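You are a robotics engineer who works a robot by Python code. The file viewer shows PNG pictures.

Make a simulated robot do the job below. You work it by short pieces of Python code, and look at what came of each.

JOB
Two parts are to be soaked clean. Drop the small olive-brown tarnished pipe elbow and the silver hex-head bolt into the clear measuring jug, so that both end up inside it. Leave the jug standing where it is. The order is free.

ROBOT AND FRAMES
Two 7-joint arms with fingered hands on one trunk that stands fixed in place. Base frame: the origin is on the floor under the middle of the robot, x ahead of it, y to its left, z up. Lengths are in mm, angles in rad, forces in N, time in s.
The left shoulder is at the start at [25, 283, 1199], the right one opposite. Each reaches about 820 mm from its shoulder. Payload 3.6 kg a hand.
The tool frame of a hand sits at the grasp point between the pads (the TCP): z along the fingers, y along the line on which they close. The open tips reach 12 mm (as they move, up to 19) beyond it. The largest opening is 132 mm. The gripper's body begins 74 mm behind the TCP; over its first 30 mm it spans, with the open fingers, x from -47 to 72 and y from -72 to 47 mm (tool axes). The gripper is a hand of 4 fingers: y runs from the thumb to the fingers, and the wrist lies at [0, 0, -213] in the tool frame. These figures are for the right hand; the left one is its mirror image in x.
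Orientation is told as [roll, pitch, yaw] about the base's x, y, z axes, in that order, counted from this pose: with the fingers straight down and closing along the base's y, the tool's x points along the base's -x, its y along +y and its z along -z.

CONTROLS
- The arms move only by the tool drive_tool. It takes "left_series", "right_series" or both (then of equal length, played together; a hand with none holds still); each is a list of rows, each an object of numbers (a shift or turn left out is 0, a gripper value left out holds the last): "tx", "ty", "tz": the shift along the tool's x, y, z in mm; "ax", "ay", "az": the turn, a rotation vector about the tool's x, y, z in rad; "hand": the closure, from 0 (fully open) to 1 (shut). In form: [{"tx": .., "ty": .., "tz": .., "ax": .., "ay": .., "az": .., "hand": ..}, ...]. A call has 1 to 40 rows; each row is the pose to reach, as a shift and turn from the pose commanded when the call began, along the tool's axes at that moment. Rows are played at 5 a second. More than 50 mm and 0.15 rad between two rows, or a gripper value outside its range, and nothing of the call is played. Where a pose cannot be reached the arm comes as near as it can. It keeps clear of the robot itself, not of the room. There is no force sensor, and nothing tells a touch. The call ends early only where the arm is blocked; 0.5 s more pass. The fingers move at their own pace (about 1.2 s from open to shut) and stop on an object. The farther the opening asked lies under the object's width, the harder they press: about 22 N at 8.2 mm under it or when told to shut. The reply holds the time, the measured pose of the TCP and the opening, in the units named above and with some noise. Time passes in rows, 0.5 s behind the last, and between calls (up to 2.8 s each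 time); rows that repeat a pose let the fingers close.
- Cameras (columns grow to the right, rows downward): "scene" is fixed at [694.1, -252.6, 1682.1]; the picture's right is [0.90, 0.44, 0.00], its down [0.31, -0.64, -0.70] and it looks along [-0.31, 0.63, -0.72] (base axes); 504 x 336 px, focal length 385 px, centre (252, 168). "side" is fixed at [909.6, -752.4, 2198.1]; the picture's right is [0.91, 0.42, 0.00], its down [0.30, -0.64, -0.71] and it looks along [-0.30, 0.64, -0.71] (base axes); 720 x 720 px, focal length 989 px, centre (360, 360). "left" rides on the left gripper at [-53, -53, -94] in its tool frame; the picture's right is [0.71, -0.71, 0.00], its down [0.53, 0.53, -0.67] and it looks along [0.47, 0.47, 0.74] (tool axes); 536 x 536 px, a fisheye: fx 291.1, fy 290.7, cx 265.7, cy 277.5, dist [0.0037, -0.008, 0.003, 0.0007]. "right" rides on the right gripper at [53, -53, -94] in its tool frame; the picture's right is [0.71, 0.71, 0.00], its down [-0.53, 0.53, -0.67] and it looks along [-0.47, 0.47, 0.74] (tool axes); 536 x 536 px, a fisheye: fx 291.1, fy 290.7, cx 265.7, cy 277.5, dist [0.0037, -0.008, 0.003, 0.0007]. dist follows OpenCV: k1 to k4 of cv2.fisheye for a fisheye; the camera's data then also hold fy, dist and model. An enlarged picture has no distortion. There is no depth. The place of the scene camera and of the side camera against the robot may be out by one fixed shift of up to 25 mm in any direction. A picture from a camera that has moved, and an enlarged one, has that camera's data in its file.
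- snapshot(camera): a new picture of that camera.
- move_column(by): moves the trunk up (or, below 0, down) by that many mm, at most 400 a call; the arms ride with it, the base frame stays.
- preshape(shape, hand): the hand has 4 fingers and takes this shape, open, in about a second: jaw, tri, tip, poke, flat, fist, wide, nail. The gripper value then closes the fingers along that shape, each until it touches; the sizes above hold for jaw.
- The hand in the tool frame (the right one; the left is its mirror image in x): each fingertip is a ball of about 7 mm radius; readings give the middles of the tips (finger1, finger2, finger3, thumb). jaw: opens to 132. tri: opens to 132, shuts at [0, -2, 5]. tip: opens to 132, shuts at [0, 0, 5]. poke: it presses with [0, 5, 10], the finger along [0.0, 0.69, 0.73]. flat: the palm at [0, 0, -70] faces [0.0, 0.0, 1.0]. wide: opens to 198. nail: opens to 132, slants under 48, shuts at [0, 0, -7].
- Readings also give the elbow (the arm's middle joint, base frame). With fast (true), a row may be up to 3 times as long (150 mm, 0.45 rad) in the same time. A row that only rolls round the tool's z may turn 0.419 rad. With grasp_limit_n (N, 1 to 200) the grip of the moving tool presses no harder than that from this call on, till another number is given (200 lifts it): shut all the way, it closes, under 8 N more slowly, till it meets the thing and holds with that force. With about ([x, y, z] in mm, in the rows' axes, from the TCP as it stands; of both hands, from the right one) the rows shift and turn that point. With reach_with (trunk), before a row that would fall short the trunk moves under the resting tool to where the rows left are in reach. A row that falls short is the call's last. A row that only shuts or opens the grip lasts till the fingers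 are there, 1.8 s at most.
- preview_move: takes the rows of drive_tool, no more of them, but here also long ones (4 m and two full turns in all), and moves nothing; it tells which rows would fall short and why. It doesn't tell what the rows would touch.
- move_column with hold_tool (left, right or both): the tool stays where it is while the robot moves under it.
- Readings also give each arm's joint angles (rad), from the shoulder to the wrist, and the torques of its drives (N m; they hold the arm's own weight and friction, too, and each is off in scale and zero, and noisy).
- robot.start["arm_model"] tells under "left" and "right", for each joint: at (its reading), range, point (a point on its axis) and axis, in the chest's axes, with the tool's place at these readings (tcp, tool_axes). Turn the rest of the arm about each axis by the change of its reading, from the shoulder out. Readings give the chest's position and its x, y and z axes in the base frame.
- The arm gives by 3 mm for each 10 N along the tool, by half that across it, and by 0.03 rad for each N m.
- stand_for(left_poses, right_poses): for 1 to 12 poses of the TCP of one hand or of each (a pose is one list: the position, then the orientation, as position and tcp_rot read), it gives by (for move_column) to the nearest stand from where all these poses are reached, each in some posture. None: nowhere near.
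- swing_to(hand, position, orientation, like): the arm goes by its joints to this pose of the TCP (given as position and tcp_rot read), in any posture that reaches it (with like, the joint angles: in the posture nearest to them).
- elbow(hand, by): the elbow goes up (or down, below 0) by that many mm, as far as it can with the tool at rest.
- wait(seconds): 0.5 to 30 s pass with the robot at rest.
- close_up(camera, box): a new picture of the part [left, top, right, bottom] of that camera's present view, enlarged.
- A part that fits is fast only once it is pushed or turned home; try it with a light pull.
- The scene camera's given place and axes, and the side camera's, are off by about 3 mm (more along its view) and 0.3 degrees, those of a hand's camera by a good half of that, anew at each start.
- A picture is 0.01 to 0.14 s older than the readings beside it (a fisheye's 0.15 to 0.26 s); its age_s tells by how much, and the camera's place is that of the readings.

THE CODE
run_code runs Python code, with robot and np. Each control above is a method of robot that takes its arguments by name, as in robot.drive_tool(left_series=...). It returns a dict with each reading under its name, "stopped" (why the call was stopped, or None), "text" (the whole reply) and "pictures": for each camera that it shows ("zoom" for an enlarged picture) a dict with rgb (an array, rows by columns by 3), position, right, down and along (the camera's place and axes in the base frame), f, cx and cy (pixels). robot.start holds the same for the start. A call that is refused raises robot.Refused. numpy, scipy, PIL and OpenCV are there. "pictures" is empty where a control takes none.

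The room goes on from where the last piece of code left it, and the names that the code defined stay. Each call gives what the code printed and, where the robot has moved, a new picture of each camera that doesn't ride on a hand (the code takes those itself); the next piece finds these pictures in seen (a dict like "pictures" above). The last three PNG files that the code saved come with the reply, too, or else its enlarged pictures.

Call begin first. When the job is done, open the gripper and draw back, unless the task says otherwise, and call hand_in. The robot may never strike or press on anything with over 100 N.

Request:
begin()

```text
The code runs in /workdir/runs/start0.
t: 0.0
left_position: [271.6, 319.7, 1296.5]
left_tcp_rot: [0.001, 0.002, 0.0]
left_width: 131.9
left_shape: jaw
left_fingertips: [[-72.8, -0.2, 4.6], [0.3, 73.2, 5.1], [73.3, -0.2, 4.7], [0.8, -72.1, 5.4]]
left_joint angles: [0.084, 2.41, 0.56, 1.892, -0.565, 1.726, -0.911]
left_joint torques: [3.67, 5.34, 3.14, -4.21, -0.02, -0.11, -0.02]
left_elbow: [39.0, 477.9, 1441.2]
right_position: [417.1, 32.0, 1204.5]
right_tcp_rot: [0.001, 0.001, 0.0]
right_width: 131.7
right_shape: jaw
right_fingertips: [[72.0, 0.6, 4.9], [0.3, 72.2, 5.2], [-71.8, 0.2, 4.9], [-0.3, -72.9, 4.9]]
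right_joint angles: [1.838, 0.3, -0.927, 1.241, 1.703, -1.96, -0.182]
right_joint torques: [13.34, 5.43, 5.06, 0.13, -0.02, 0.0, 0.0]
right_elbow: [341.5, -223.3, 1307.4]
trunk travel left (down, up): [-475.0, 201.0]
chest position: [4.5, 0.5, 1197.8]
chest axes: [[0.9999, -0.0002, -0.0155], [0.0002, 1.0, 0.0], [0.0155, 0.0, 0.9999]]
at 0 s; pictures: scene, side
```

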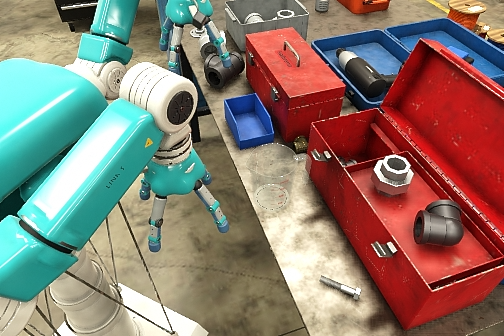

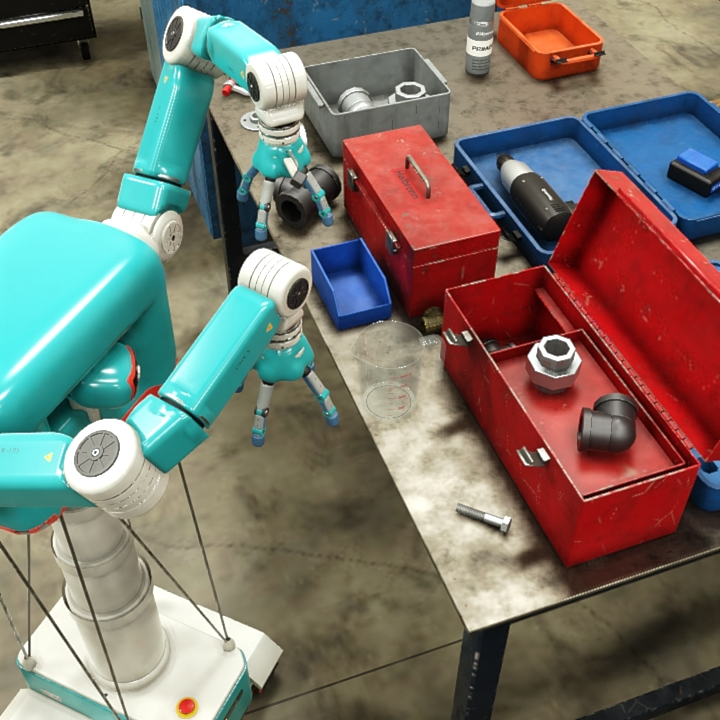

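```python
from PIL import Image
import json
print({k:v for k,v in robot.start.items() if k not in ('pictures','text')})
for k,v in robot.start['pictures'].items():
    print(k,{a:b for a,b in v.items() if a!='rgb'})
a=robot.close_up(camera='side',box=[340,280,480,420])
b=robot.close_up(camera='scene',box=[240,110,350,220])
c=robot.close_up(camera='side',box=[430,460,550,580])
for n,p in zip('abc',(a,b,c)):
    z=p['pictures']['zoom']; print({a:b for a,b in z.items() if a!='rgb'}, z['rgb'].shape)
    Image.fromarray(z['rgb']).save(n+'.png')
```

```text
{'stopped': None, 't': 0.0, 'left_position': [271.6, 319.7, 1296.5], 'left_tcp_rot': [0.001, 0.002, 0.0], 'left_width': 131.9, 'left_shape': 'jaw', 'left_fingertips': [[-72.8, -0.2, 4.6], [0.3, 73.2, 5.1], [73.3, -0.2, 4.7], [0.8, -72.1, 5.4]], 'left_joint angles': [0.084, 2.41, 0.56, 1.892, -0.565, 1.726, -0.911], 'left_joint torques': [3.67, 5.34, 3.14, -4.21, -0.02, -0.11, -0.02], 'left_elbow': [39.0, 477.9, 1441.2], 'right_position': [417.1, 32.0, 1204.5], 'right_tcp_rot': [0.001, 0.001, 0.0], 'right_width': 131.7, 'right_shape': 'jaw', 'right_fingertips': [[72.0, 0.6, 4.9], [0.3, 72.2, 5.2], [-71.8, 0.2, 4.9], [-0.3, -72.9, 4.9]], 'right_joint angles': [1.838, 0.3, -0.927, 1.241, 1.703, -1.96, -0.182], 'right_joint torques': [13.34, 5.43, 5.06, 0.13, -0.02, 0.0, 0.0], 'right_elbow': [341.5, -223.3, 1307.4], 'trunk travel left (down, up)': [-475.0, 201.0], 'chest position': [4.5, 0.5, 1197.8], 'chest axes': [[0.9999, -0.0002, -0.0155], [0.0002, 1.0, 0.0], [0.0155, 0.0, 0.9999]], 'arm_model': {'left': {'at': [0.08325, 2.41047, 0.56043, 1.89159, -0.56514, 1.72526, -0.91141], 'range': [[-1.15192, 2.96706], [-0.40143, 2.56563], [-2.56563, 2.56563], [0.03491, 2.51327], [-2.86234, 2.86234], [-2.00713, 2.00713], [-3.00197, 3.00197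]], 'point': [[19.1, 214.5, 1.5], [20.8, 282.5, 1.6], [16.8, 345.1, 71.1], [30.8, 478.9, 245.6], [108.8, 437.7, 285.3], [261.2, 319.1, 317.7], [262.0, 319.1, 262.7]], 'axis': [[0.0002, -0.9553, -0.2956], [0.9965, -0.0246, 0.0802], [0.0433, -0.6681, -0.7428], [0.5905, 0.6168, -0.5204], [-0.7784, 0.6055, -0.1656], [0.6128, 0.7902, 0.0091], [-0.0149, 0.0001, 0.9999]], 'slides': [False, False, False, False, False, False, False], 'tcp': [264.4, 319.1, 104.9], 'tool_axes': [[-0.9999, 0.0002, -0.0149], [0.0002, 1.0, -0.0001], [0.0149, -0.0001, -0.9999]]}, 'right': {'at': [1.83836, 0.29967, -0.92642, 1.24163, 1.70362, -1.95983, -0.18134], 'range': [[-1.15192, 2.96706], [-0.40143, 2.56563], [-2.56563, 2.56563], [0.03491, 2.51327], [-2.86234, 2.86234], [-2.00713, 2.00713], [-3.00197, 3.00197]], 'point': [[19.1, -214.6, 1.5], [38.5, -275.2, 25.8], [128.8, -267.8, 49.5], [334.7, -223.4, 114.0], [377.6, -146.2, 153.2], [409.1, 32.1, 228.0], [410.0, 32.1, 173.0]], 'axis': [[-0.0002, -0.9554, 0.2955], [0.2651, -0.285, -0.9212], [0.9642, 0.0785, 0.2532], [-0.2118, -0.3461, 0.914], [0.1608, 0.9101, 0.3819], [0.9835, -0.1801, 0.0149], [0.0152, 0.0002, -0.9999]], 'slides': [False, False, False, False, False, False, False], 'tcp': [412.4, 32.1, 15.1], 'tool_axes': [[-0.9999, -0.0003, -0.0152], [-0.0003, 1.0, 0.0002], [0.0152, 0.0002, -0.9999]]}}}
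scene {'position': array([ 694.1, -252.6, 1682.1]), 'right': array([0.8993, 0.4374, 0.    ]), 'down': array([ 0.3128, -0.6432, -0.6989]), 'along': array([-0.3057,  0.6285, -0.7152]), 'f': 384.7, 'cx': 252.0, 'cy': 168.0, 'age_s': 0.094}
right {'position': array([ 363.6,  -19.8, 1297.6]), 'right': array([-0.7067,  0.7076,  0.0023]), 'down': array([0.5278, 0.525 , 0.6677]), 'along': array([ 0.4712,  0.473 , -0.7445]), 'f': 291.1, 'cx': 265.7, 'cy': 277.5, 'fy': 290.7, 'dist': array([ 0.0037, -0.008 ,  0.003 ,  0.0007]), 'model': 'fisheye', 'age_s': 0.232}
left {'position': array([ 323.6,  267.3, 1390.5]), 'right': array([-7.074e-01, -7.068e-01,  1.000e-04]), 'down': array([-0.5256,  0.5262,  0.6686]), 'along': array([-0.4726,  0.4729, -0.7437]), 'f': 291.1, 'cx': 265.7, 'cy': 277.5, 'fy': 290.7, 'dist': array([ 0.0037, -0.008 ,  0.003 ,  0.0007]), 'model': 'fisheye', 'age_s': 0.23}
side {'position': array([ 909.6, -752.4, 2198.1]), 'right': array([0.907 , 0.4212, 0.    ]), 'down': array([ 0.2972, -0.64  , -0.7085]), 'along': array([-0.2984,  0.6426, -0.7057]), 'f': 989.1, 'cx': 360.0, 'cy': 360.0, 'age_s': 0.083}
{'position': array([ 909.6, -752.4, 2198.1]), 'right': array([0.907 , 0.4212, 0.    ]), 'down': array([ 0.2972, -0.64  , -0.7085]), 'along': array([-0.2984,  0.6426, -0.7057]), 'f': 5086.8, 'cx': 102.9, 'cy': 411.4, 'age_s': 0.083} (720, 720, 3)
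{'position': array([ 694.1, -252.6, 1682.1]), 'right': array([0.8993, 0.4374, 0.    ]), 'down': array([ 0.3128, -0.6432, -0.6989]), 'along': array([-0.3057,  0.6285, -0.7152]), 'f': 1175.1, 'cx': 120.7, 'cy': 177.2, 'age_s': 0.094} (336, 504, 3)
{'position': array([ 909.6, -752.4, 2198.1]), 'right': array([0.907 , 0.4212, 0.    ]), 'down': array([ 0.2972, -0.64  , -0.7085]), 'along': array([-0.2984,  0.6426, -0.7057]), 'f': 5934.6, 'cx': -420.0, 'cy': -600.0, 'age_s': 0.083} (720, 720, 3)
at 0 s; pictures: a.png, b.png, c.png
```

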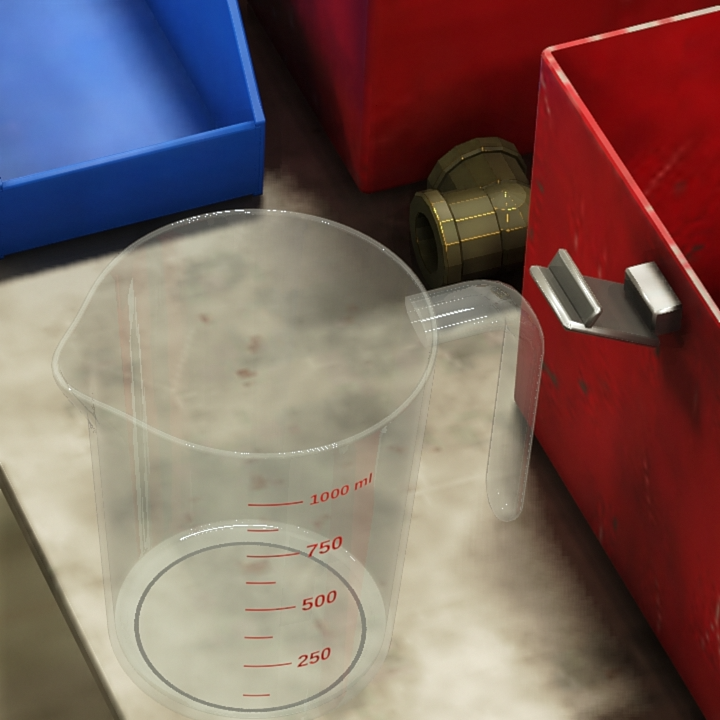

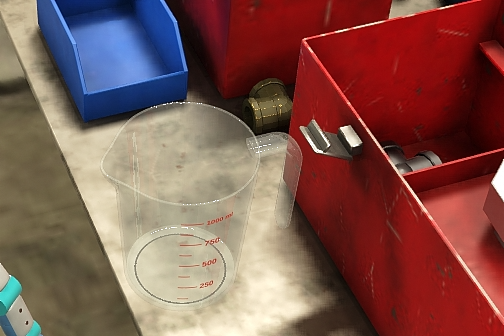

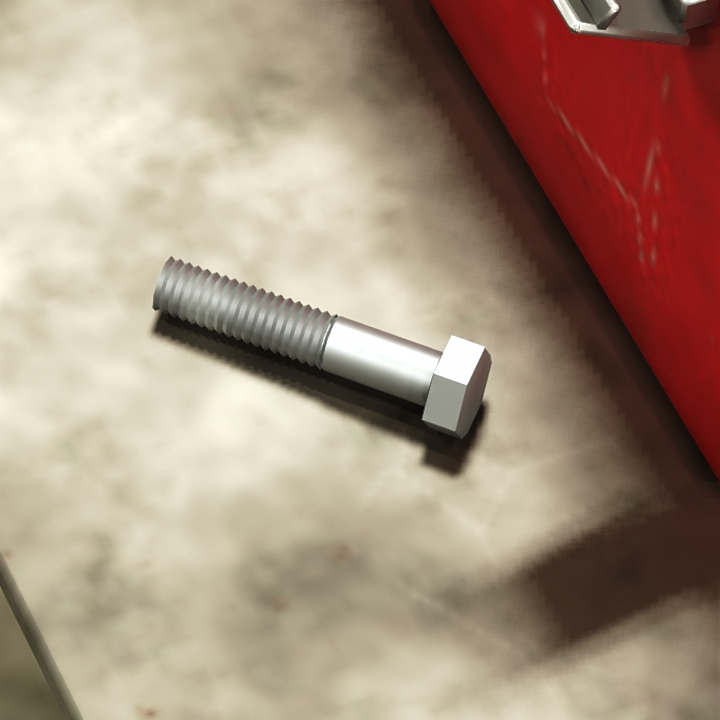

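```python
def snap(cam,name=None,scale=1):
    p=robot.snapshot(camera=cam)['pictures'][cam]
    if name:
        im=Image.fromarray(p['rgb'])
        if scale!=1: im=im.resize((int(im.width*scale),int(im.height*scale)),Image.LANCZOS)
        im.save(name+'.png')
    return p
def zoom(cam,box,name=None):
    p=robot.close_up(camera=cam,box=[int(b) for b in box])['pictures']['zoom']
    if name: Image.fromarray(p['rgb']).save(name+'.png')
    return p
R0=snap('right','r',1.5);L0=snap('left','l',1.5)
ZA,ZB,ZC=[p['pictures']['zoom'] for p in (a,b,c)]
```

```text
at 0 s; pictures: r.png, l.png
```

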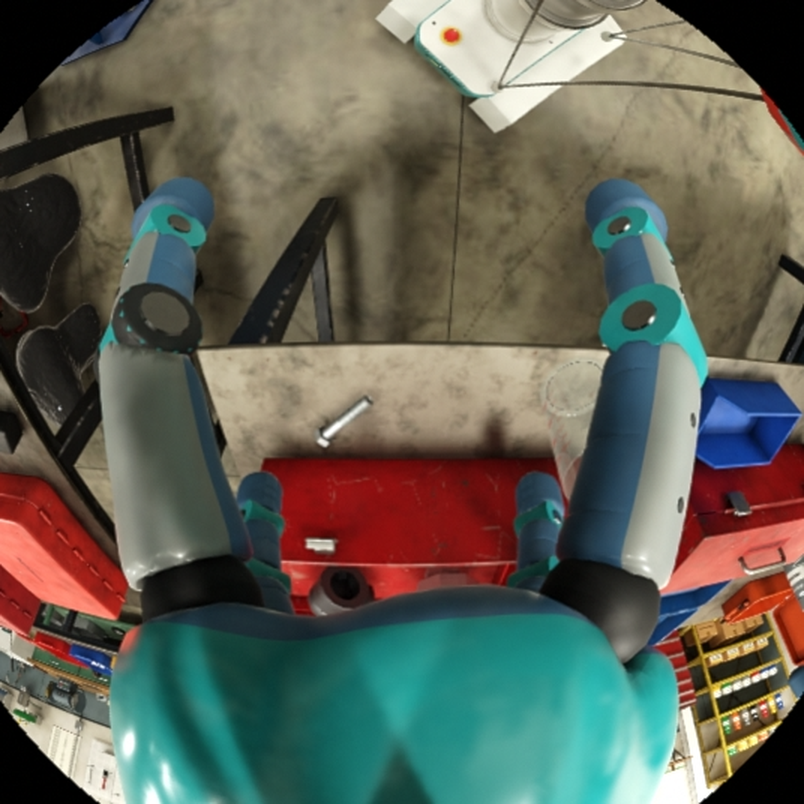

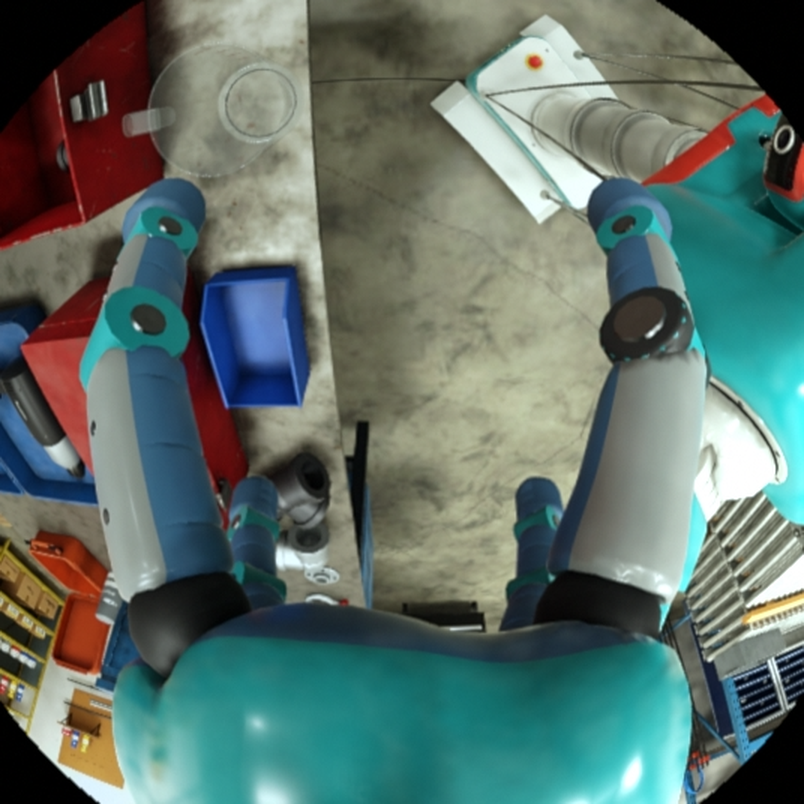

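```python
import cv2
from scipy.spatial.transform import Rotation as Rot
np.set_printoptions(precision=1,suppress=True,linewidth=160)
def ray(p,u,v):
    x=(u-p['cx'])/p['f']; y=(v-p['cy'])/p.get('fy',p['f'])
    if p.get('model')=='fisheye':
        td=np.hypot(x,y); k=p['dist']; t=td
        for _ in range(20):
            t=td/(1+k[0]*t**2+k[1]*t**4+k[2]*t**6+k[3]*t**8)
        s=np.sin(t)/max(td,1e-9); d=np.array([x*s,y*s,np.cos(t)])
    else: d=np.array([x,y,1.])
    w=d[0]*np.array(p['right'])+d[1]*np.array(p['down'])+d[2]*np.array(p['along'])
    return np.array(p['position'],float), w/np.linalg.norm(w)
def proj(p,X):
    d=np.array(X,float)-p['position']; x,y,z=d@p['right'],d@p['down'],d@p['along']
    if p.get('model')=='fisheye':
        r=np.hypot(x,y); t=np.arctan2(r,z); k=p['dist']; td=t*(1+k[0]*t**2+k[1]*t**4+k[2]*t**6+k[3]*t**8)
        return np.array([p['cx']+p['f']*td*x/r,p['cy']+p['fy']*td*y/r])
    return np.array([p['cx']+p['f']*x/z,p['cy']+p.get('fy',p['f'])*y/z])
def tri(*obs):
    A=np.zeros((3,3));b=np.zeros(3);rs=[]
    for p,u,v in obs:
        o,d=ray(p,u,v);M=np.eye(3)-np.outer(d,d);A+=M;b+=M@o;rs.append((o,M))
    X=np.linalg.solve(A,b)
    return X,np.array([np.linalg.norm(M@(X-o)) for o,M in rs])
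def onz(p,u,v,z):
    o,d=ray(p,u,v);return o+d*(z-o[2])/d[2]
S0=robot.start['pictures']['side'];C0=robot.start['pictures']['scene']
print('bolt tip',tri((ZC,162,283),(C0,321,279),(R0,370/1.5,399/1.5)))
print('bolt head',tri((ZC,465,388),(C0,358,293),(R0,323/1.5,439/1.5)))
print('jug bottom',tri((ZA,250,627),(ZB,180,267),(R0,574/1.5,388/1.5),(L0,260/1.5,101/1.5)))
print('jug bottom hand cams',tri((R0,574/1.5,388/1.5),(L0,260/1.5,101/1.5)))
print('jug bottom fixed cams',tri((ZA,250,627),(ZB,180,267)))
print('table corner',tri((S0,468,630),(R0,197/1.5,347/1.5)))
print('open box corner top',tri((ZA,547,51),(ZB,303,40),(L0,82/1.5,219/1.5)))
print('blue bin corner top',tri((ZA,261,122),(ZB,187,70),(L0,206/1.5,286/1.5)))
print('elbow opening',tri((ZA,425,240),(ZB,249,115)))
```

```text
bolt tip (array([642.1, 209.2, 868.9]), array([3.8, 4. , 3.2]))
bolt head (array([729.4, 203.4, 882.6]), array([1.4, 2.6, 2.5]))
jug bottom (array([440.3, 377.2, 872.1]), array([2.1, 6. , 4.3, 6.1]))
jug bottom hand cams (array([435. , 369.6, 881.3]), array([0.5, 0.5]))
jug bottom fixed cams (array([444.3, 377.6, 875.1]), array([2., 2.]))
table corner (array([732.6,  -0.9, 871.3]), array([6.6, 6.6]))
open box corner top (array([ 487.5,  524.3, 1042.4]), array([1.5, 2.5, 2.1]))
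blue bin corner top (array([349.6, 600.5, 897.2]), array([1.3, 4.9, 4.1]))
elbow opening (array([ 470.6,  456.1, 1005.4]), array([0., 0.]))
at 0 s; pictures: none, as the robot has not moved
```

```python
zt=868
for n,(u,v) in dict(corner=(468,630),edge1=(400,488),edge2=(243,175),edge_r=(718,549),openbox_front_near=(566,567),openbox_back_near=(676,536),openbox_front_far=(441,358),closed_corner=(411,317),).items():
    print(n,onz(S0,u,v,zt))
print('elbow',onz(ZA,425,240,zt+18),onz(ZA,505,215,zt+20),onz(ZA,480,170,zt+20))
print('elbow',onz(ZB,249,115,zt+18))
print('closed box corner',onz(ZA,362,190,zt),onz(ZB,228,98,zt))
print('open box corner',onz(ZA,514,402,zt),onz(ZB,288,175,zt))
for z in (1000,1020,1040,1060):
    print(z,'closed top',[onz(S0,u,v,z) for u,v in ((417,250),(499,231),(421,125),(343,140))])
    print(z,'open top',[onz(S0,u,v,z) for u,v in ((446,290),(547,265),(581,503),(698,465))])
for z in (1000,1020,1040,1060):
    print(z,'jug rim',[onz(ZA,u,v,z) for u,v in ((255,210),(270,455),(436,335),(54,365),(256,332))])
```

```text
corner [734.7   7.8 868. ]
edge1 [537.2 209.8 868. ]
edge2 [-160.8  900.9  868. ]
edge_r [1046.7  311.5  868. ]
openbox_front_near [835.9 176.5 868. ]
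openbox_back_near [980.4 308.3 868. ]
openbox_front_far [485.2 528.8 868. ]
closed_corner [388.2 611.7 868. ]
elbow [426.6 577.  886. ] [449.6 600.7 888. ] [431.5 620.3 888. ]
elbow [431.1 581.2 886. ]
closed box corner [387.  611.3 868. ] [396.  614.7 868. ]
open box corner [483.5 527.5 868. ] [490.8 536.5 868. ]
1000 closed top [array([ 376. ,  658.1, 1000. ]), array([ 499.9,  781.6, 1000. ]), array([ 211.6, 1077.3, 1000. ]), array([  78.8,  947.6, 1000. ])]
1000 open top [array([ 469.9,  571.7, 1000. ]), array([ 617.5,  720.1, 1000. ]), array([ 831.4,  202.6, 1000. ]), array([ 975.7,  350.1, 1000. ])]
1020 closed top [array([ 385. ,  634.6, 1020. ]), array([ 506.8,  756. , 1020. ]), array([ 223.2, 1046.7, 1020. ]), array([  92.6,  919.2, 1020. ])]
1020 open top [array([ 477.3,  549.6, 1020. ]), array([ 622.4,  695.5, 1020. ]), array([ 832.7,  186.7, 1020. ]), array([ 974.6,  331.7, 1020. ])]
1040 closed top [array([ 393.9,  611. , 1040. ]), array([ 513.6,  730.4, 1040. ]), array([ 234.9, 1016.2, 1040. ]), array([ 106.5,  890.8, 1040. ])]
1040 open top [array([ 484.6,  527.5, 1040. ]), array([ 627.2,  671. , 1040. ]), array([ 834. ,  170.8, 1040. ]), array([ 973.5,  313.3, 1040. ])]
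1060 closed top [array([ 402.8,  587.5, 1060. ]), array([ 520.5,  704.8, 1060. ]), array([ 246.5,  985.6, 1060. ]), array([ 120.4,  862.4, 1060. ])]
1060 open top [array([ 491.9,  505.4, 1060. ]), array([ 632.1,  646.4, 1060. ]), array([ 835.3,  154.8, 1060. ]), array([ 972.4,  294.9, 1060. ])]
1000 jug rim [array([ 409.2,  450.8, 1000. ]), array([ 461.8,  343.3, 1000. ]), array([ 489.9,  419.4, 1000. ]), array([ 378.7,  351.7, 1000. ]), array([ 434.,  395., 1000.])]
1020 jug rim [array([ 417.5,  430.7, 1020. ]), array([ 469.2,  325. , 1020. ]), array([ 496.9,  399.8, 1020. ]), array([ 387.6,  333.3, 1020. ]), array([ 441.9,  375.9, 1020. ])]
1040 jug rim [array([ 425.9,  410.6, 1040. ]), array([ 476.7,  306.7, 1040. ]), array([ 503.9,  380.3, 1040. ]), array([ 396.4,  314.9, 1040. ]), array([ 449.9,  356.7, 1040. ])]
1060 jug rim [array([ 434.2,  390.5, 1060. ]), array([ 484.2,  288.4, 1060. ]), array([ 510.9,  360.7, 1060. ]), array([ 405.3,  296.4, 1060. ]), array([ 457.8,  337.6, 1060. ])]
at 0 s; pictures: none, as the robot has not moved
```

```python
RB=np.diag([-1.,1,-1])
def Rm(rpy): return Rot.from_euler('xyz',rpy).as_matrix()@RB
def rpy(R): return Rot.from_matrix(R@RB.T).as_euler('xyz')
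U=np.array([-1,1,0])/2**.5; V=np.array([1,1,0])/2**.5; Z=np.array([0,0,1.])
def uv(X): X=np.array(X,float); return np.array([X@U,X@V,X[2]])
def xyz(u,v,z): return u*U+v*V+z*Z
last=robot.start
def pose(h): return np.array(last[h+'_position'],float),Rm(last[h+'_tcp_rot'])
def rows_to(h,targets,step=30,astep=0.1,hand=None,start=None):
    p0,R0_=start or pose(h); rows=[]; p,R=p0,R0_
    for P,Q in targets:
        P=np.array(P,float); Q=R if Q is None else Q
        w=Rot.from_matrix(R.T@Q).as_rotvec()
        n=int(max(1,np.ceil(np.linalg.norm(P-p)/step),np.ceil(np.linalg.norm(w)/astep)))
        for i in range(1,n+1):
            pi=p+(P-p)*i/n; Ri=R@Rot.from_rotvec(w*i/n).as_matrix()
            t=R0_.T@(pi-p0); a=Rot.from_matrix(R0_.T@Ri).as_rotvec()
            r=dict(zip(('tx','ty','tz','ax','ay','az'),map(float,np.r_[t,a])))
            if hand is not None: r['hand']=float(hand)
            rows.append(r)
        p,R=P,Q
    return rows
def show(r,h='left'):
    print('t',r['t'],'stopped',r['stopped'],'pos',r[h+'_position'],'uv',uv(r[h+'_position']),'rot',r[h+'_tcp_rot'],'w',r[h+'_width'])
    print('  q',r[h+'_joint angles'],'tau',r[h+'_joint torques'],'elbow',r[h+'_elbow'],'chest',r['chest position'])
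def go(h,targets,step=30,astep=0.1,hand=None,**kw):
    global last
    rows=rows_to(h,targets,step,astep,hand)
    last=robot.drive_tool(**{h+'_series':rows},**kw); show(last,h); return last
def prev(h,targets,step=45,astep=0.14):
    r=robot.preview_move(**{h+'_series':rows_to(h,targets,step,astep)}); print(r['text']); return r
prev('left',[((400,560,1230),Rm([0,0,-np.pi/2]))])
prev('left',[((400,560,1230),Rm([0,0,np.pi/2]))])
for P,yaw in (([445,595,890],-np.pi/2),([445,595,890],np.pi/2),([690,205,880],0),([440,375,1060],0)):
    print(P,yaw,robot.stand_for(left_poses=[P+[0,0,yaw]])['text'])
print(robot.stand_for(right_poses=[[690,205,880,0,0,0]])['text'])
```

```text
left hand would fall short: row 12 (row 12: joint 7 at its end (1 is at the shoulder); short by 19.0 mm and 0.105 rad; another posture of the arm reaches the last pose; with reach_with the robot looks for a place from which the rows are in reach)
left fingertips at the last pose, as now bent (base frame): [[398.0, 486.0, 1227.0], [471.0, 559.0, 1227.0], [398.0, 632.0, 1226.0], [325.0, 559.0, 1226.0]]
every row is in reach
left fingertips at the last pose, as now bent (base frame): [[398.0, 632.0, 1226.0], [325.0, 559.0, 1226.0], [398.0, 486.0, 1227.0], [471.0, 559.0, 1227.0]]
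[445, 595, 890] -1.5707963267948966 by: -100.0
[445, 595, 890] 1.5707963267948966 by: -100.0
[690, 205, 880] 0 by: None
[440, 375, 1060] 0 by: 0.0
by: None
at 0 s; pictures: scene, side
```

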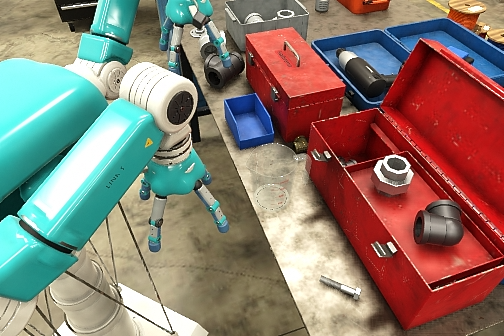

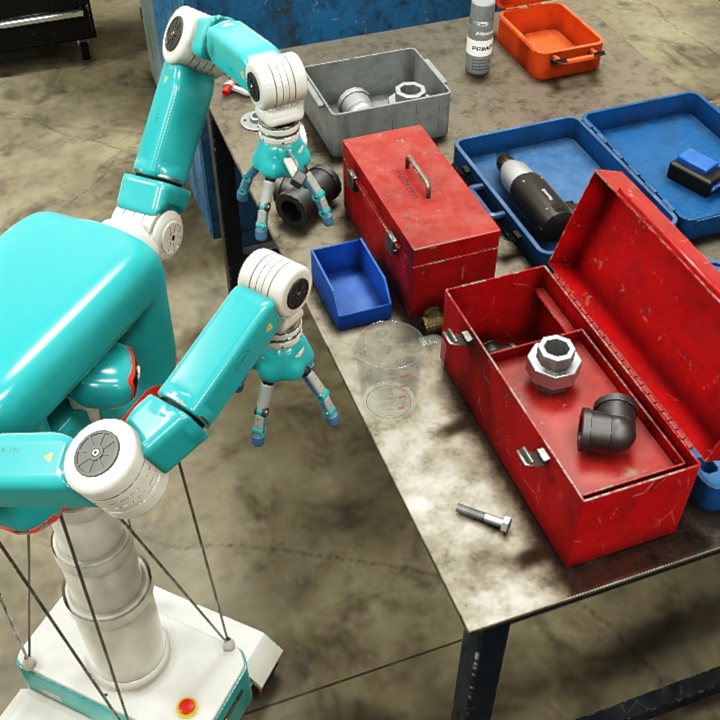

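```python
from scipy.optimize import least_squares
AM=robot.start['arm_model']
def chest(r=None):
    r=r or last
    return np.array(r['chest position'],float),np.array(r['chest axes'],float).T
def fk(h,q,ch=None):
    m=AM[h]; c,C=ch or chest()
    T=np.eye(3);t=np.zeros(3);pts=[]
    for i in range(7):
        a=np.array(m['axis'][i]);a/=np.linalg.norm(a);p=np.array(m['point'][i])
        pts.append(c+C@(T@p+t))
        Ri=Rot.from_rotvec(a*(q[i]-m['at'][i])).as_matrix()
        t=T@(p-Ri@p)+t; T=T@Ri
    return c+C@(T@np.array(m['tcp'])+t), C@T@np.array(m['tool_axes']).T, np.array(pts)
P,R,pts=fk('left',last['left_joint angles']);print(P,rpy(R)*1000,pts)
def ik(h,P,R,q0,ch=None,w=0.5):
    rg=np.array(AM[h]['range']);q0=np.clip(q0,rg[:,0]+.03,rg[:,1]-.03)
    def f(q):
        p,r,_=fk(h,q,ch);return np.r_[p-P,300*Rot.from_matrix(r@R.T).as_rotvec(),w*(q-q0)]
    s=least_squares(f,q0,bounds=(rg[:,0]+.02,rg[:,1]-.02));return s.x,np.linalg.norm(s.fun[:6])
rng=np.random.default_rng(0)
def iks(h,P,R,ch=None,n=12):
    rg=np.array(AM[h]['range'])
    for i in range(n):
        q,e=ik(h,np.array(P,float),R,rng.uniform(rg[:,0],rg[:,1]),ch)
        if e<3: print(np.round(q,2).tolist(),round(e,1),'elbow',fk(h,q,ch)[2][3])
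c0,Cx=chest()
print('yaw -90');iks('left',[445,595,890],Rm([0,0,-np.pi/2]),(c0-100*Z,Cx),20)
print('yaw 90');iks('left',[445,595,890],Rm([0,0,np.pi/2]),(c0-100*Z,Cx),20)
for pit in (0.2,0.3,0.4,0.5,0.6):
    print(pit,robot.stand_for(left_poses=[[690,205,880,0,-pit,0]])['text'])
```

```text
[ 270.3  319.7 1298.6] [-0.   1.1 -0.2] [[  23.7  215.  1199. ]
 [  25.4  283.  1199.1]
 [  22.5  345.6 1268.6]
 [  39.1  479.5 1442.8]
 [ 117.7  438.3 1481.3]
 [ 270.5  319.6 1511.4]
 [ 270.4  319.7 1456.4]]
yaw -90
[1.94, 1.41, -2.55, 1.29, -0.84, 1.03, 2.95] 0.0 elbow [ 196.5  525.3 1234. ]
[1.94, 0.65, 2.55, 1.29, -2.3, -1.03, -1.16] 0.0 elbow [ 321.5  368.1 1233.6]
[1.66, 0.39, 2.05, 1.3, -1.71, -1.42, -1.34] 0.0 elbow [ 352.9  323.5 1143.3]
[0.78, 1.45, -0.71, 1.3, 1.55, -1.58, 0.02] 0.0 elbow [ 156.4  571.4 1100.6]
[1.94, 0.65, 2.55, 1.29, 0.84, 1.03, 1.98] 0.0 elbow [ 321.5  368.2 1233.6]
[0.58, 1.16, -0.1, 1.28, 1.12, -1.9, -0.06] 0.0 elbow [ 170.5  552.6 1020.9]
[1.36, 0.3, 1.62, 1.31, 1.85, 1.76, 1.82] 0.0 elbow [ 347.8  326.4 1056.2]
[0.58, 1.14, -0.06, 1.28, 1.08, -1.93, -0.07] 0.0 elbow [ 172.8  549.7 1015.2]
[0.58, 1.07, 0.03, 1.28, 0.98, -1.99, -0.11] 0.0 elbow [ 179.3  541.2 1001.2]
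[1.94, 1.41, -2.55, 1.29, -0.84, 1.03, 2.95] 0.0 elbow [ 196.5  525.3 1234. ]
[1.29, 0.3, 1.51, 1.31, 1.95, 1.84, 1.85] 0.0 elbow [ 342.2  332.8 1035.9]
yaw 90
[1.92, 0.63, 2.51, 1.29, 0.89, 1.06, -1.18] 0.0 elbow [ 324.8  363.7 1228.8]
[1.46, 0.32, 1.76, 1.31, -1.43, -1.65, 1.8] 0.0 elbow [ 352.5  321.3 1083.1]
[1.59, 0.36, 1.96, 1.31, -1.62, -1.49, 1.79] 0.0 elbow [ 354.3  320.8 1123.8]
[1.84, 0.54, 2.37, 1.3, 1.08, 1.16, -1.26] 0.0 elbow [ 337.7  346.  1204.4]
[0.58, 1.07, 0.03, 1.28, -2.16, 1.99, -0.11] 0.0 elbow [ 179.3  541.1 1001.2]
[1.1, 1.54, -1.24, 1.31, -1.38, 1.4, 0.0] 0.0 elbow [ 160.   567.7 1145.8]
[1.53, 0.34, 1.87, 1.31, -1.53, -1.57, 1.79] 0.0 elbow [ 354.2  320.  1105.3]
[1.89, 1.44, -2.45, 1.29, 2.24, -1.06, 2.98] 0.0 elbow [ 191.6  531.  1227.5]
[1.89, 0.59, 2.45, 1.29, 0.97, 1.1, -1.22] 0.0 elbow [ 330.6  355.8 1219.1]
[1.31, 0.3, 1.54, 1.31, -1.22, -1.82, 1.84] 0.0 elbow [ 344.   330.6 1041.8]
0.2 by: None
0.3 by: None
0.4 by: -200.0
0.5 by: -200.0
0.6 by: -200.0
at 0 s; pictures: scene, side
```

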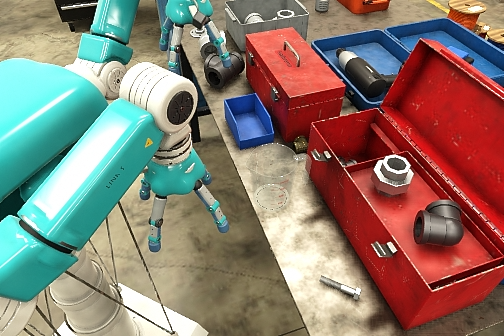

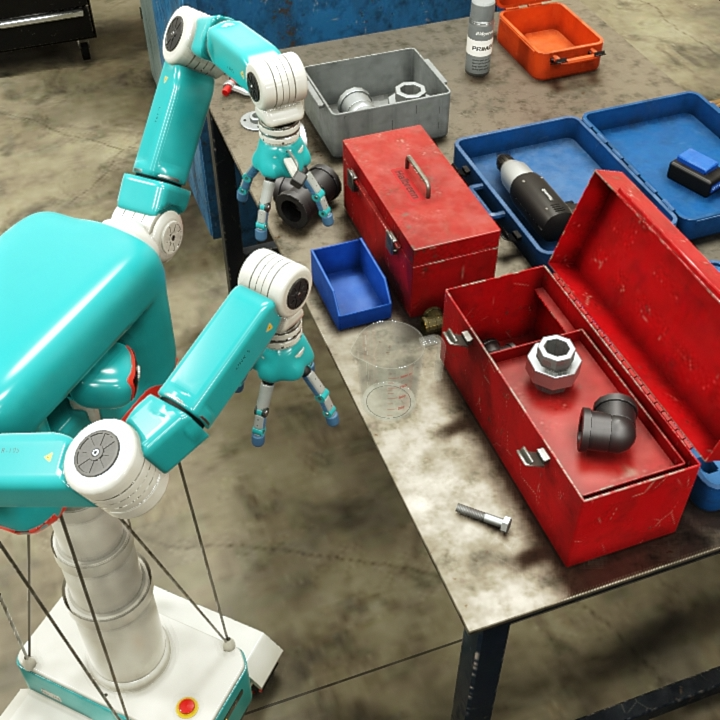

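```python
go('left',[(xyz(95,690,1200),Rm([0,0,np.pi/2]))])
L1=snap('left','l',1.5)
```

```text
t 4.3 stopped None pos [418.5, 553.0, 1199.9] uv [  95.1  687.  1199.9] rot [-0.004, 0.004, 1.567] w 131.9
  q [-0.607, 2.416, 0.429, 1.171, -0.768, 1.552, -0.145] tau [8.31, 5.76, 3.55, -3.5, -0.04, -0.08, -0.03] elbow [133.2, 493.2, 1398.3] chest [4.5, 0.5, 1198.1]
at 4 s; pictures: scene, side, l.png
```

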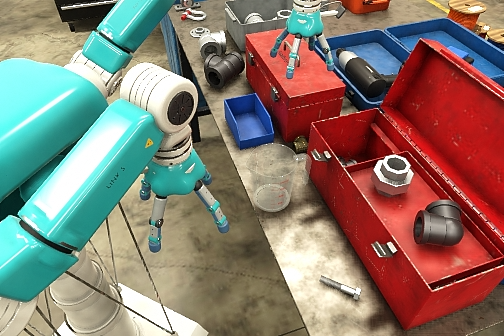

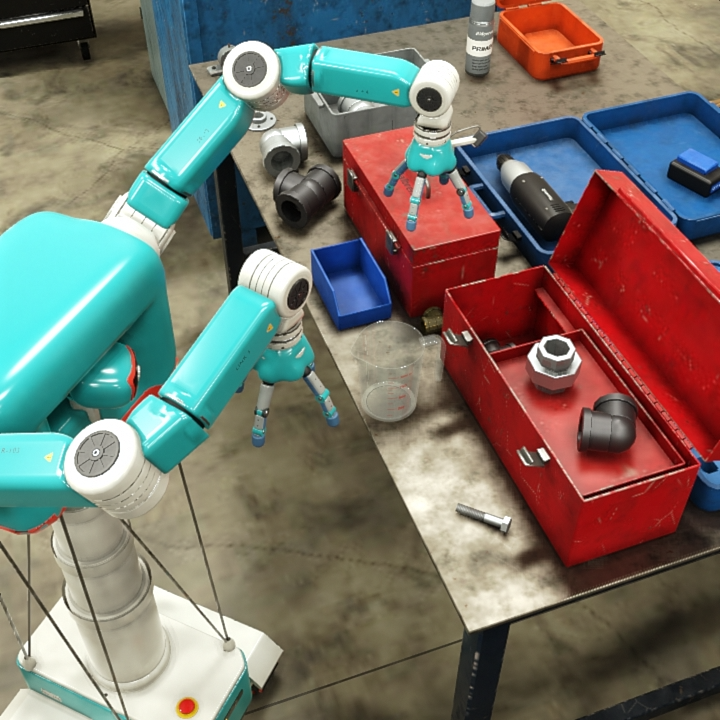

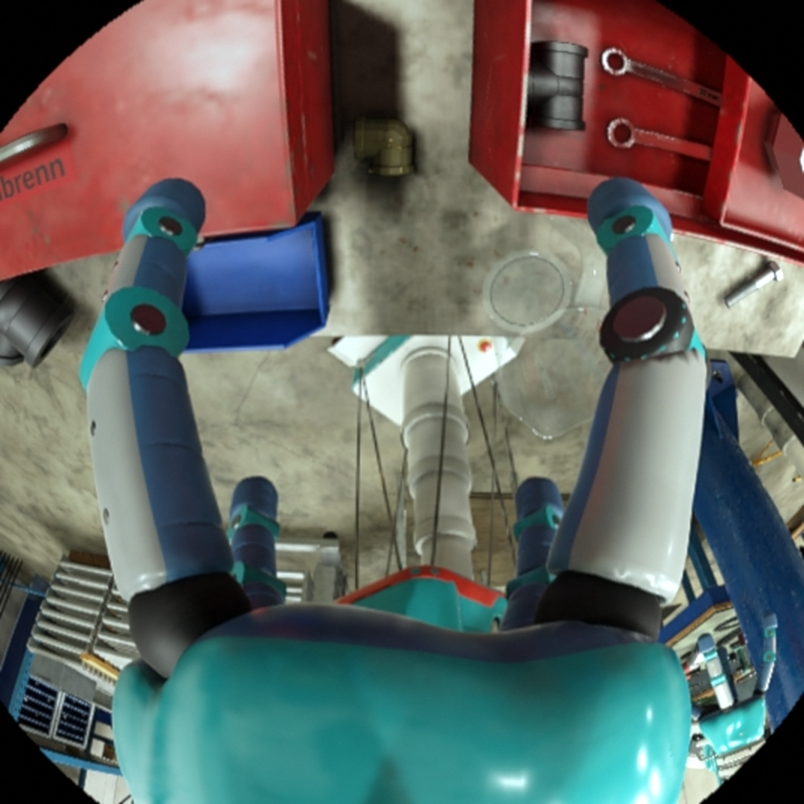

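```python
E1=zoom('left',[200,45,320,165],'a'); print({a:b for a,b in E1.items() if a!='rgb'},E1['rgb'].shape)
H1=zoom('side',[360,50,550,240],'b')
J1=zoom('left',[290,140,450,300],'c')
```

```text
{'position': array([ 472. ,  606.5, 1293.8]), 'right': array([ 0.7, -0.7,  0. ]), 'down': array([-0.5, -0.5,  0.7]), 'along': array([-0.5, -0.5, -0.7]), 'f': 828.5, 'cx': 290.0, 'cy': 873.3, 'age_s': 0.228} (536, 536, 3)
at 4 s; pictures: a.png, b.png, c.png
```

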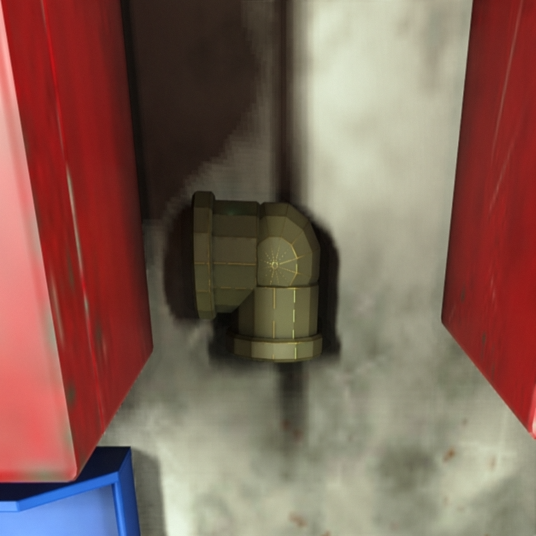

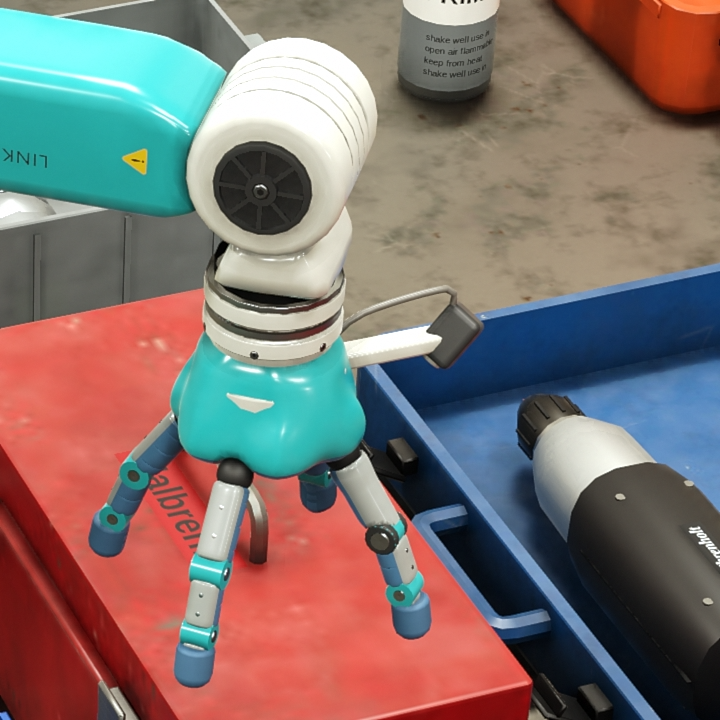

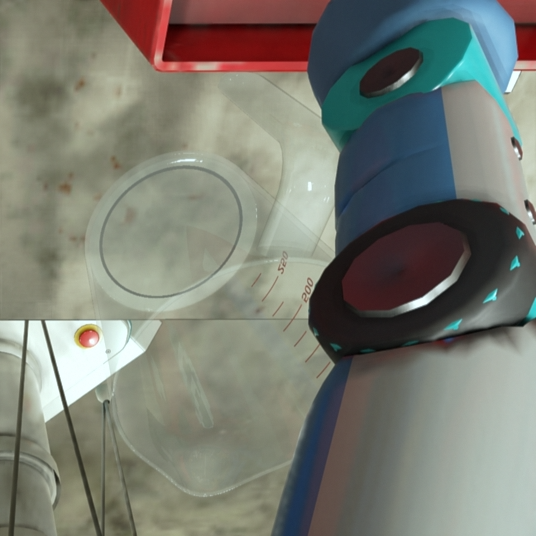

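```python
def projN(p,X):
    d=X-p['position']; x,y,z=d@p['right'],d@p['down'],d@p['along']
    if p.get('model')=='fisheye':
        r=np.hypot(x,y); t=np.arctan2(r,z); k=p['dist']; td=t*(1+k[0]*t**2+k[1]*t**4+k[2]*t**6+k[3]*t**8)
        return p['cx']+p['f']*td*x/r,p['cy']+p['fy']*td*y/r
    return p['cx']+p['f']*x/z,p['cy']+p.get('fy',p['f'])*y/z
def ortho(p,u0,u1,v0,v1,z,s=5,name=None,grid=10):
    uu,vv=np.meshgrid(np.arange(u1,u0,-1/s),np.arange(v1,v0,-1/s))
    X=uu[...,None]*U+vv[...,None]*V+z*Z
    a,b=projN(p,X); im=cv2.remap(p['rgb'],a.astype('f4'),b.astype('f4'),cv2.INTER_CUBIC)
    im=(255*(im/255.)**0.7).astype('u1'); ov=im.copy()
    for u in range(int(np.ceil(u0/grid)*grid),int(u1)+1,grid):
        x=int((u1-u)*s);cv2.line(ov,(x,0),(x,im.shape[0]),(0,255,255),1)
    for v in range(int(np.ceil(v0/grid)*grid),int(v1)+1,grid):
        y=int((v1-v)*s);cv2.line(ov,(0,y),(im.shape[1],y),(0,255,255),1)
    im=cv2.addWeighted(im,.75,ov,.25,0)
    for u in range(int(np.ceil(u0/grid)*grid),int(u1)+1,grid): cv2.putText(im,str(u),(int((u1-u)*s)+1,12),0,.38,(255,255,0),1)
    for v in range(int(np.ceil(v0/grid)*grid),int(v1)+1,grid): cv2.putText(im,str(v),(1,int((v1-v)*s)-1),0,.38,(255,255,0),1)
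    if name: Image.fromarray(im).save(name+'.png')
    return im
ortho(E1,20,170,680,800,888,name='a')
go('left',[(xyz(95,570,1130),Rm([0,0,np.pi/2]))])
L2=snap('left','l',1.5)
```

```text
t 5.8 stopped None pos [338.1, 471.6, 1131.5] uv [  94.4  572.5 1131.5] rot [-0.001, -0.007, 1.575] w 131.9
  q [-0.141, 2.068, 0.281, 1.908, -1.075, 1.508, 0.393] tau [5.08, 9.19, 5.37, -2.92, 0.0, -0.2, -0.07] elbow [60.5, 554.2, 1350.8] chest [4.7, 0.4, 1198.1]
at 6 s; pictures: scene, side, a.png, l.png
```

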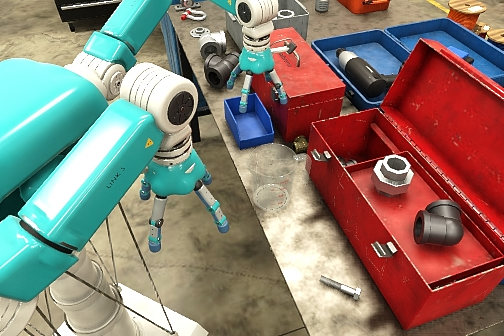

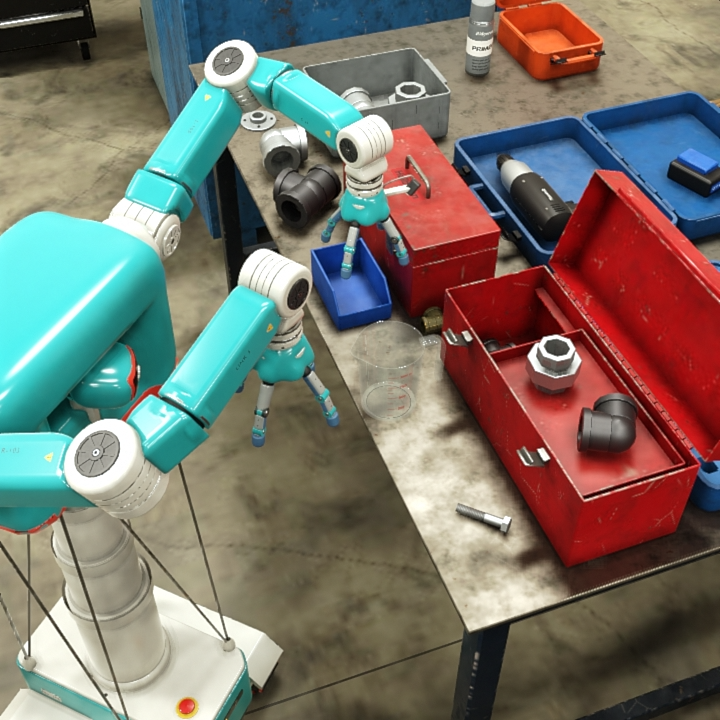

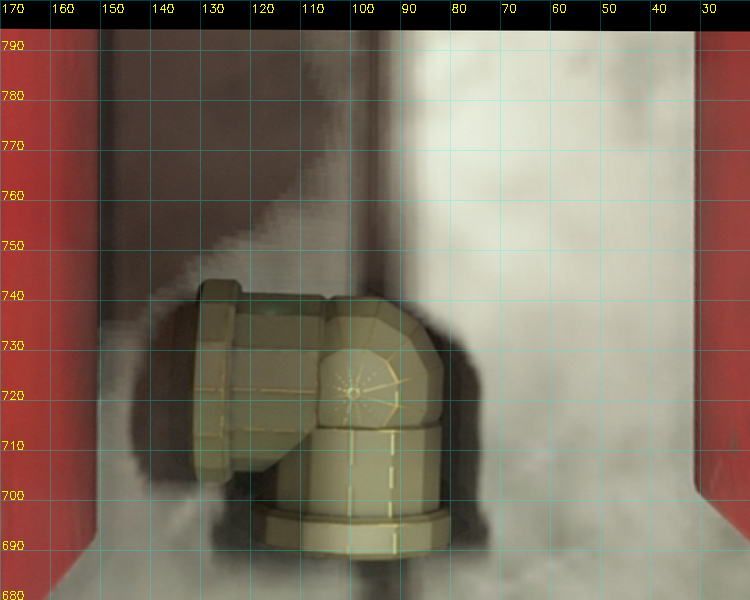

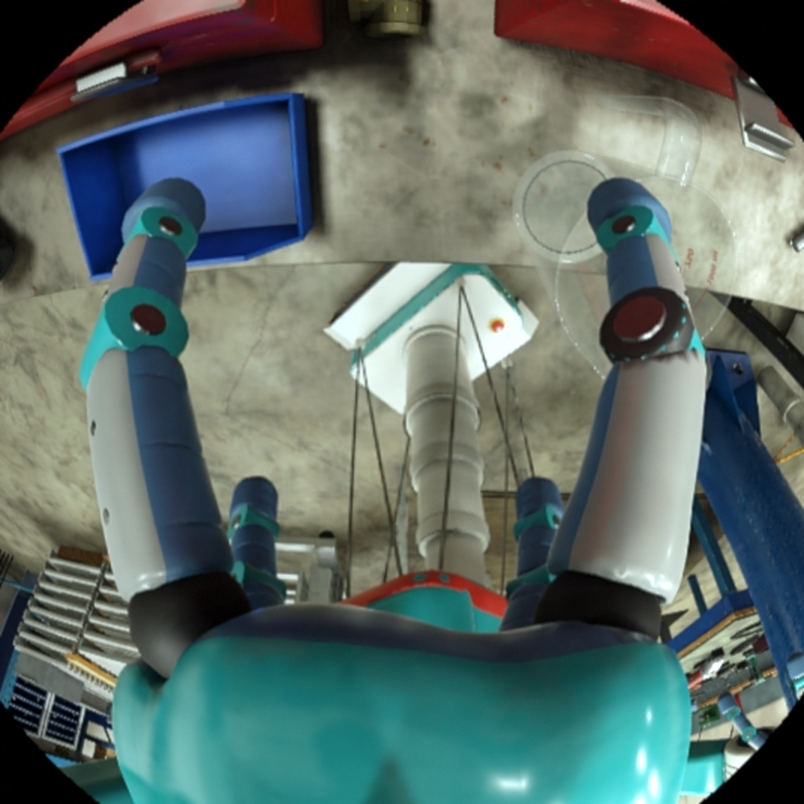

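```python
def T(*o):
    X,e=tri(*[(p,u/1.5-.17,v/1.5-.17) for p,u,v in o]); return uv(X),e
print('open box bottom corner',T((L1,469,161),(L2,495,35),(L0,165,183)), T((L1,469,161),(L2,495,35)))
print('open box top corner',T((L1,514,208),(L0,82,219)))
print('closed box bottom corner',T((L1,335,171),(L2,324,46)))
print('bin top corner',T((L1,320,220),(L2,302,94),(L0,205,285)))
print('jug bottom',T((L1,528,291),(L2,566,208),(L0,260,101),(R0,574,388)))
print('bolt tip',T((L1,728,301),(R0,370,399)))
print('bolt head',T((L1,774,272),(R0,323,439)))
def gray(p,u0,u1,v0,v1,z,s=1):
    uu,vv=np.meshgrid(np.arange(u1,u0,-1/s),np.arange(v1,v0,-1/s))
    a,b=projN(p,uu[...,None]*U+vv[...,None]*V+z*Z)
    g=cv2.remap(p['rgb'].astype('f4').mean(2),a.astype('f4'),b.astype('f4'),cv2.INTER_LINEAR)
    return g-cv2.GaussianBlur(g,(0,0),6)
for z in range(850,892,3):
    g=[gray(p,20,120,540,660,z) for p in (L0,L1,L2)]
    print(z,[round(float(np.corrcoef(g[i].ravel(),g[j].ravel())[0,1]),2) for i,j in ((0,1),(1,2),(0,2))])
ortho(L1,-150,250,500,800,870,s=2,name='a',grid=20)
ortho(L2,-150,250,500,800,870,s=2,name='b',grid=20)
ortho(L0,-150,250,500,800,1020,s=2,name='c',grid=20)
```

```text
open box bottom corner (array([ 30.4, 701.4, 886.3]), array([1.7, 2.3, 2.4])) (array([ 27.9, 701.8, 878.3]), array([1.1, 1.1]))
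open box top corner (array([  26.3,  702.8, 1052.4]), array([3.4, 3.4]))
closed box bottom corner (array([151.3, 691.4, 871.7]), array([1.5, 1.5]))
bin top corner (array([160.4, 654.6, 923.3]), array([2.3, 4. , 2.5]))
jug bottom (array([-44.6, 568.2, 879.8]), array([1.1, 3.4, 3. , 1.5]))
bolt tip (array([-308.4,  584.6,  888.8]), array([4., 4.]))
bolt head (array([-369.2,  640.9,  897.5]), array([0.2, 0.2]))
850 [0.07, 0.16, 0.06]
853 [0.05, 0.19, 0.04]
856 [0.03, 0.22, 0.02]
859 [0.01, 0.27, 0.02]
862 [0.0, 0.33, 0.01]
865 [0.01, 0.4, 0.01]
868 [0.03, 0.48, 0.02]
871 [0.05, 0.56, 0.06]
874 [0.09, 0.62, 0.13]
877 [0.16, 0.68, 0.25]
880 [0.26, 0.71, 0.39]
883 [0.34, 0.72, 0.51]
886 [0.31, 0.69, 0.54]
889 [0.2, 0.63, 0.48]
at 6 s; pictures: a.png, b.png, c.png
```

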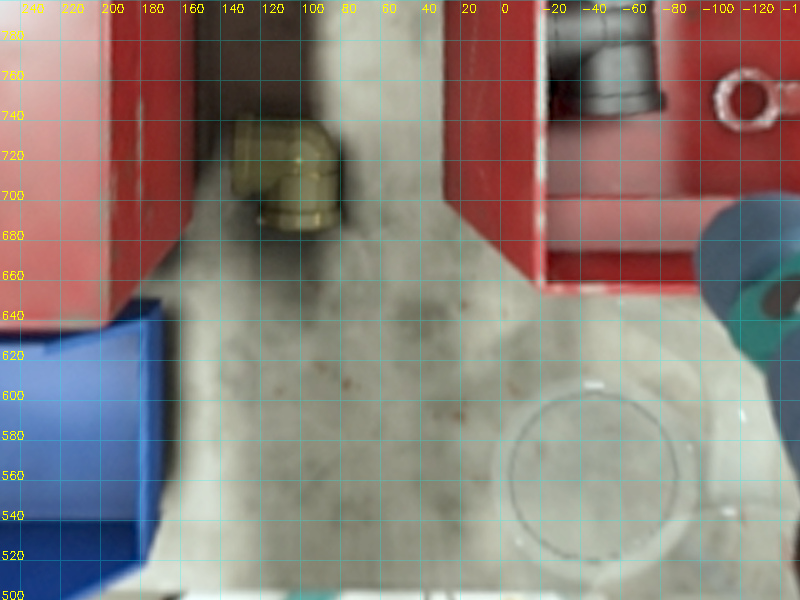

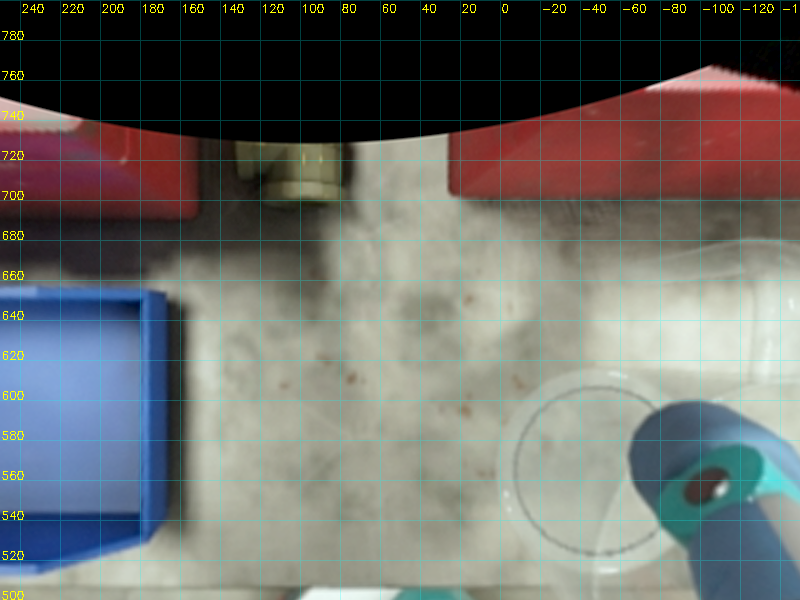

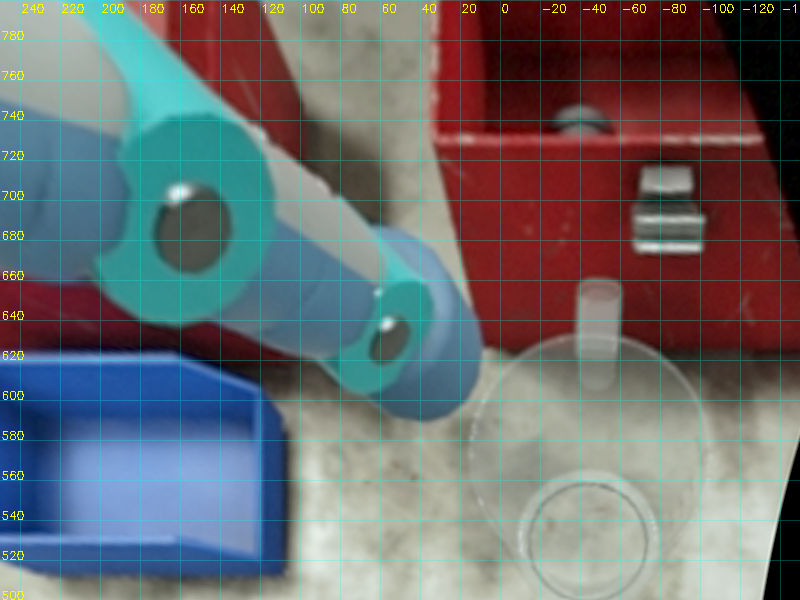

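```python
def grip(h,val,n=3,**kw):
    global last
    last=robot.drive_tool(**{h+'_series':[{'hand':float(val)}]*n},**kw); show(last,h); print('  tips',last[h+'_fingertips']); return last
go('left',[(xyz(95,640,1130),Rm([0,0,np.pi/2]))])
grip('left',0.42)
p=zoom('side',[330,120,490,300],'a')
p=zoom('scene',[215,0,345,135],'b')
L3=snap('left','l',1.5)
```

```text
t 6.9 stopped None pos [384.6, 516.8, 1129.7] uv [  93.5  637.4 1129.7] rot [0.002, 0.004, 1.566] w 131.9
  q [-0.457, 2.267, 0.342, 1.587, -0.911, 1.374, 0.091] tau [7.18, 7.09, 4.29, -2.96, -0.13, -0.18, 0.02] elbow [98.8, 523.7, 1382.3] chest [4.3, 0.5, 1198.1]
t 8.9 stopped None pos [384.6, 517.3, 1129.6] uv [  93.8  637.7 1129.6] rot [0.002, 0.004, 1.567] w 76.1
  q [-0.456, 2.264, 0.34, 1.588, -0.913, 1.375, 0.091] tau [6.75, 7.61, 4.63, -3.19, -0.03, -0.11, -0.01] elbow [98.5, 521.1, 1383.7] chest [4.6, 0.5, 1198.1]
  tips [[-45.2, 0.2, 5.4], [0.0, 45.0, 5.2], [45.0, 0.2, 4.9], [0.1, -44.6, 5.6]]
at 9 s; pictures: scene, side, a.png, b.png, l.png
```

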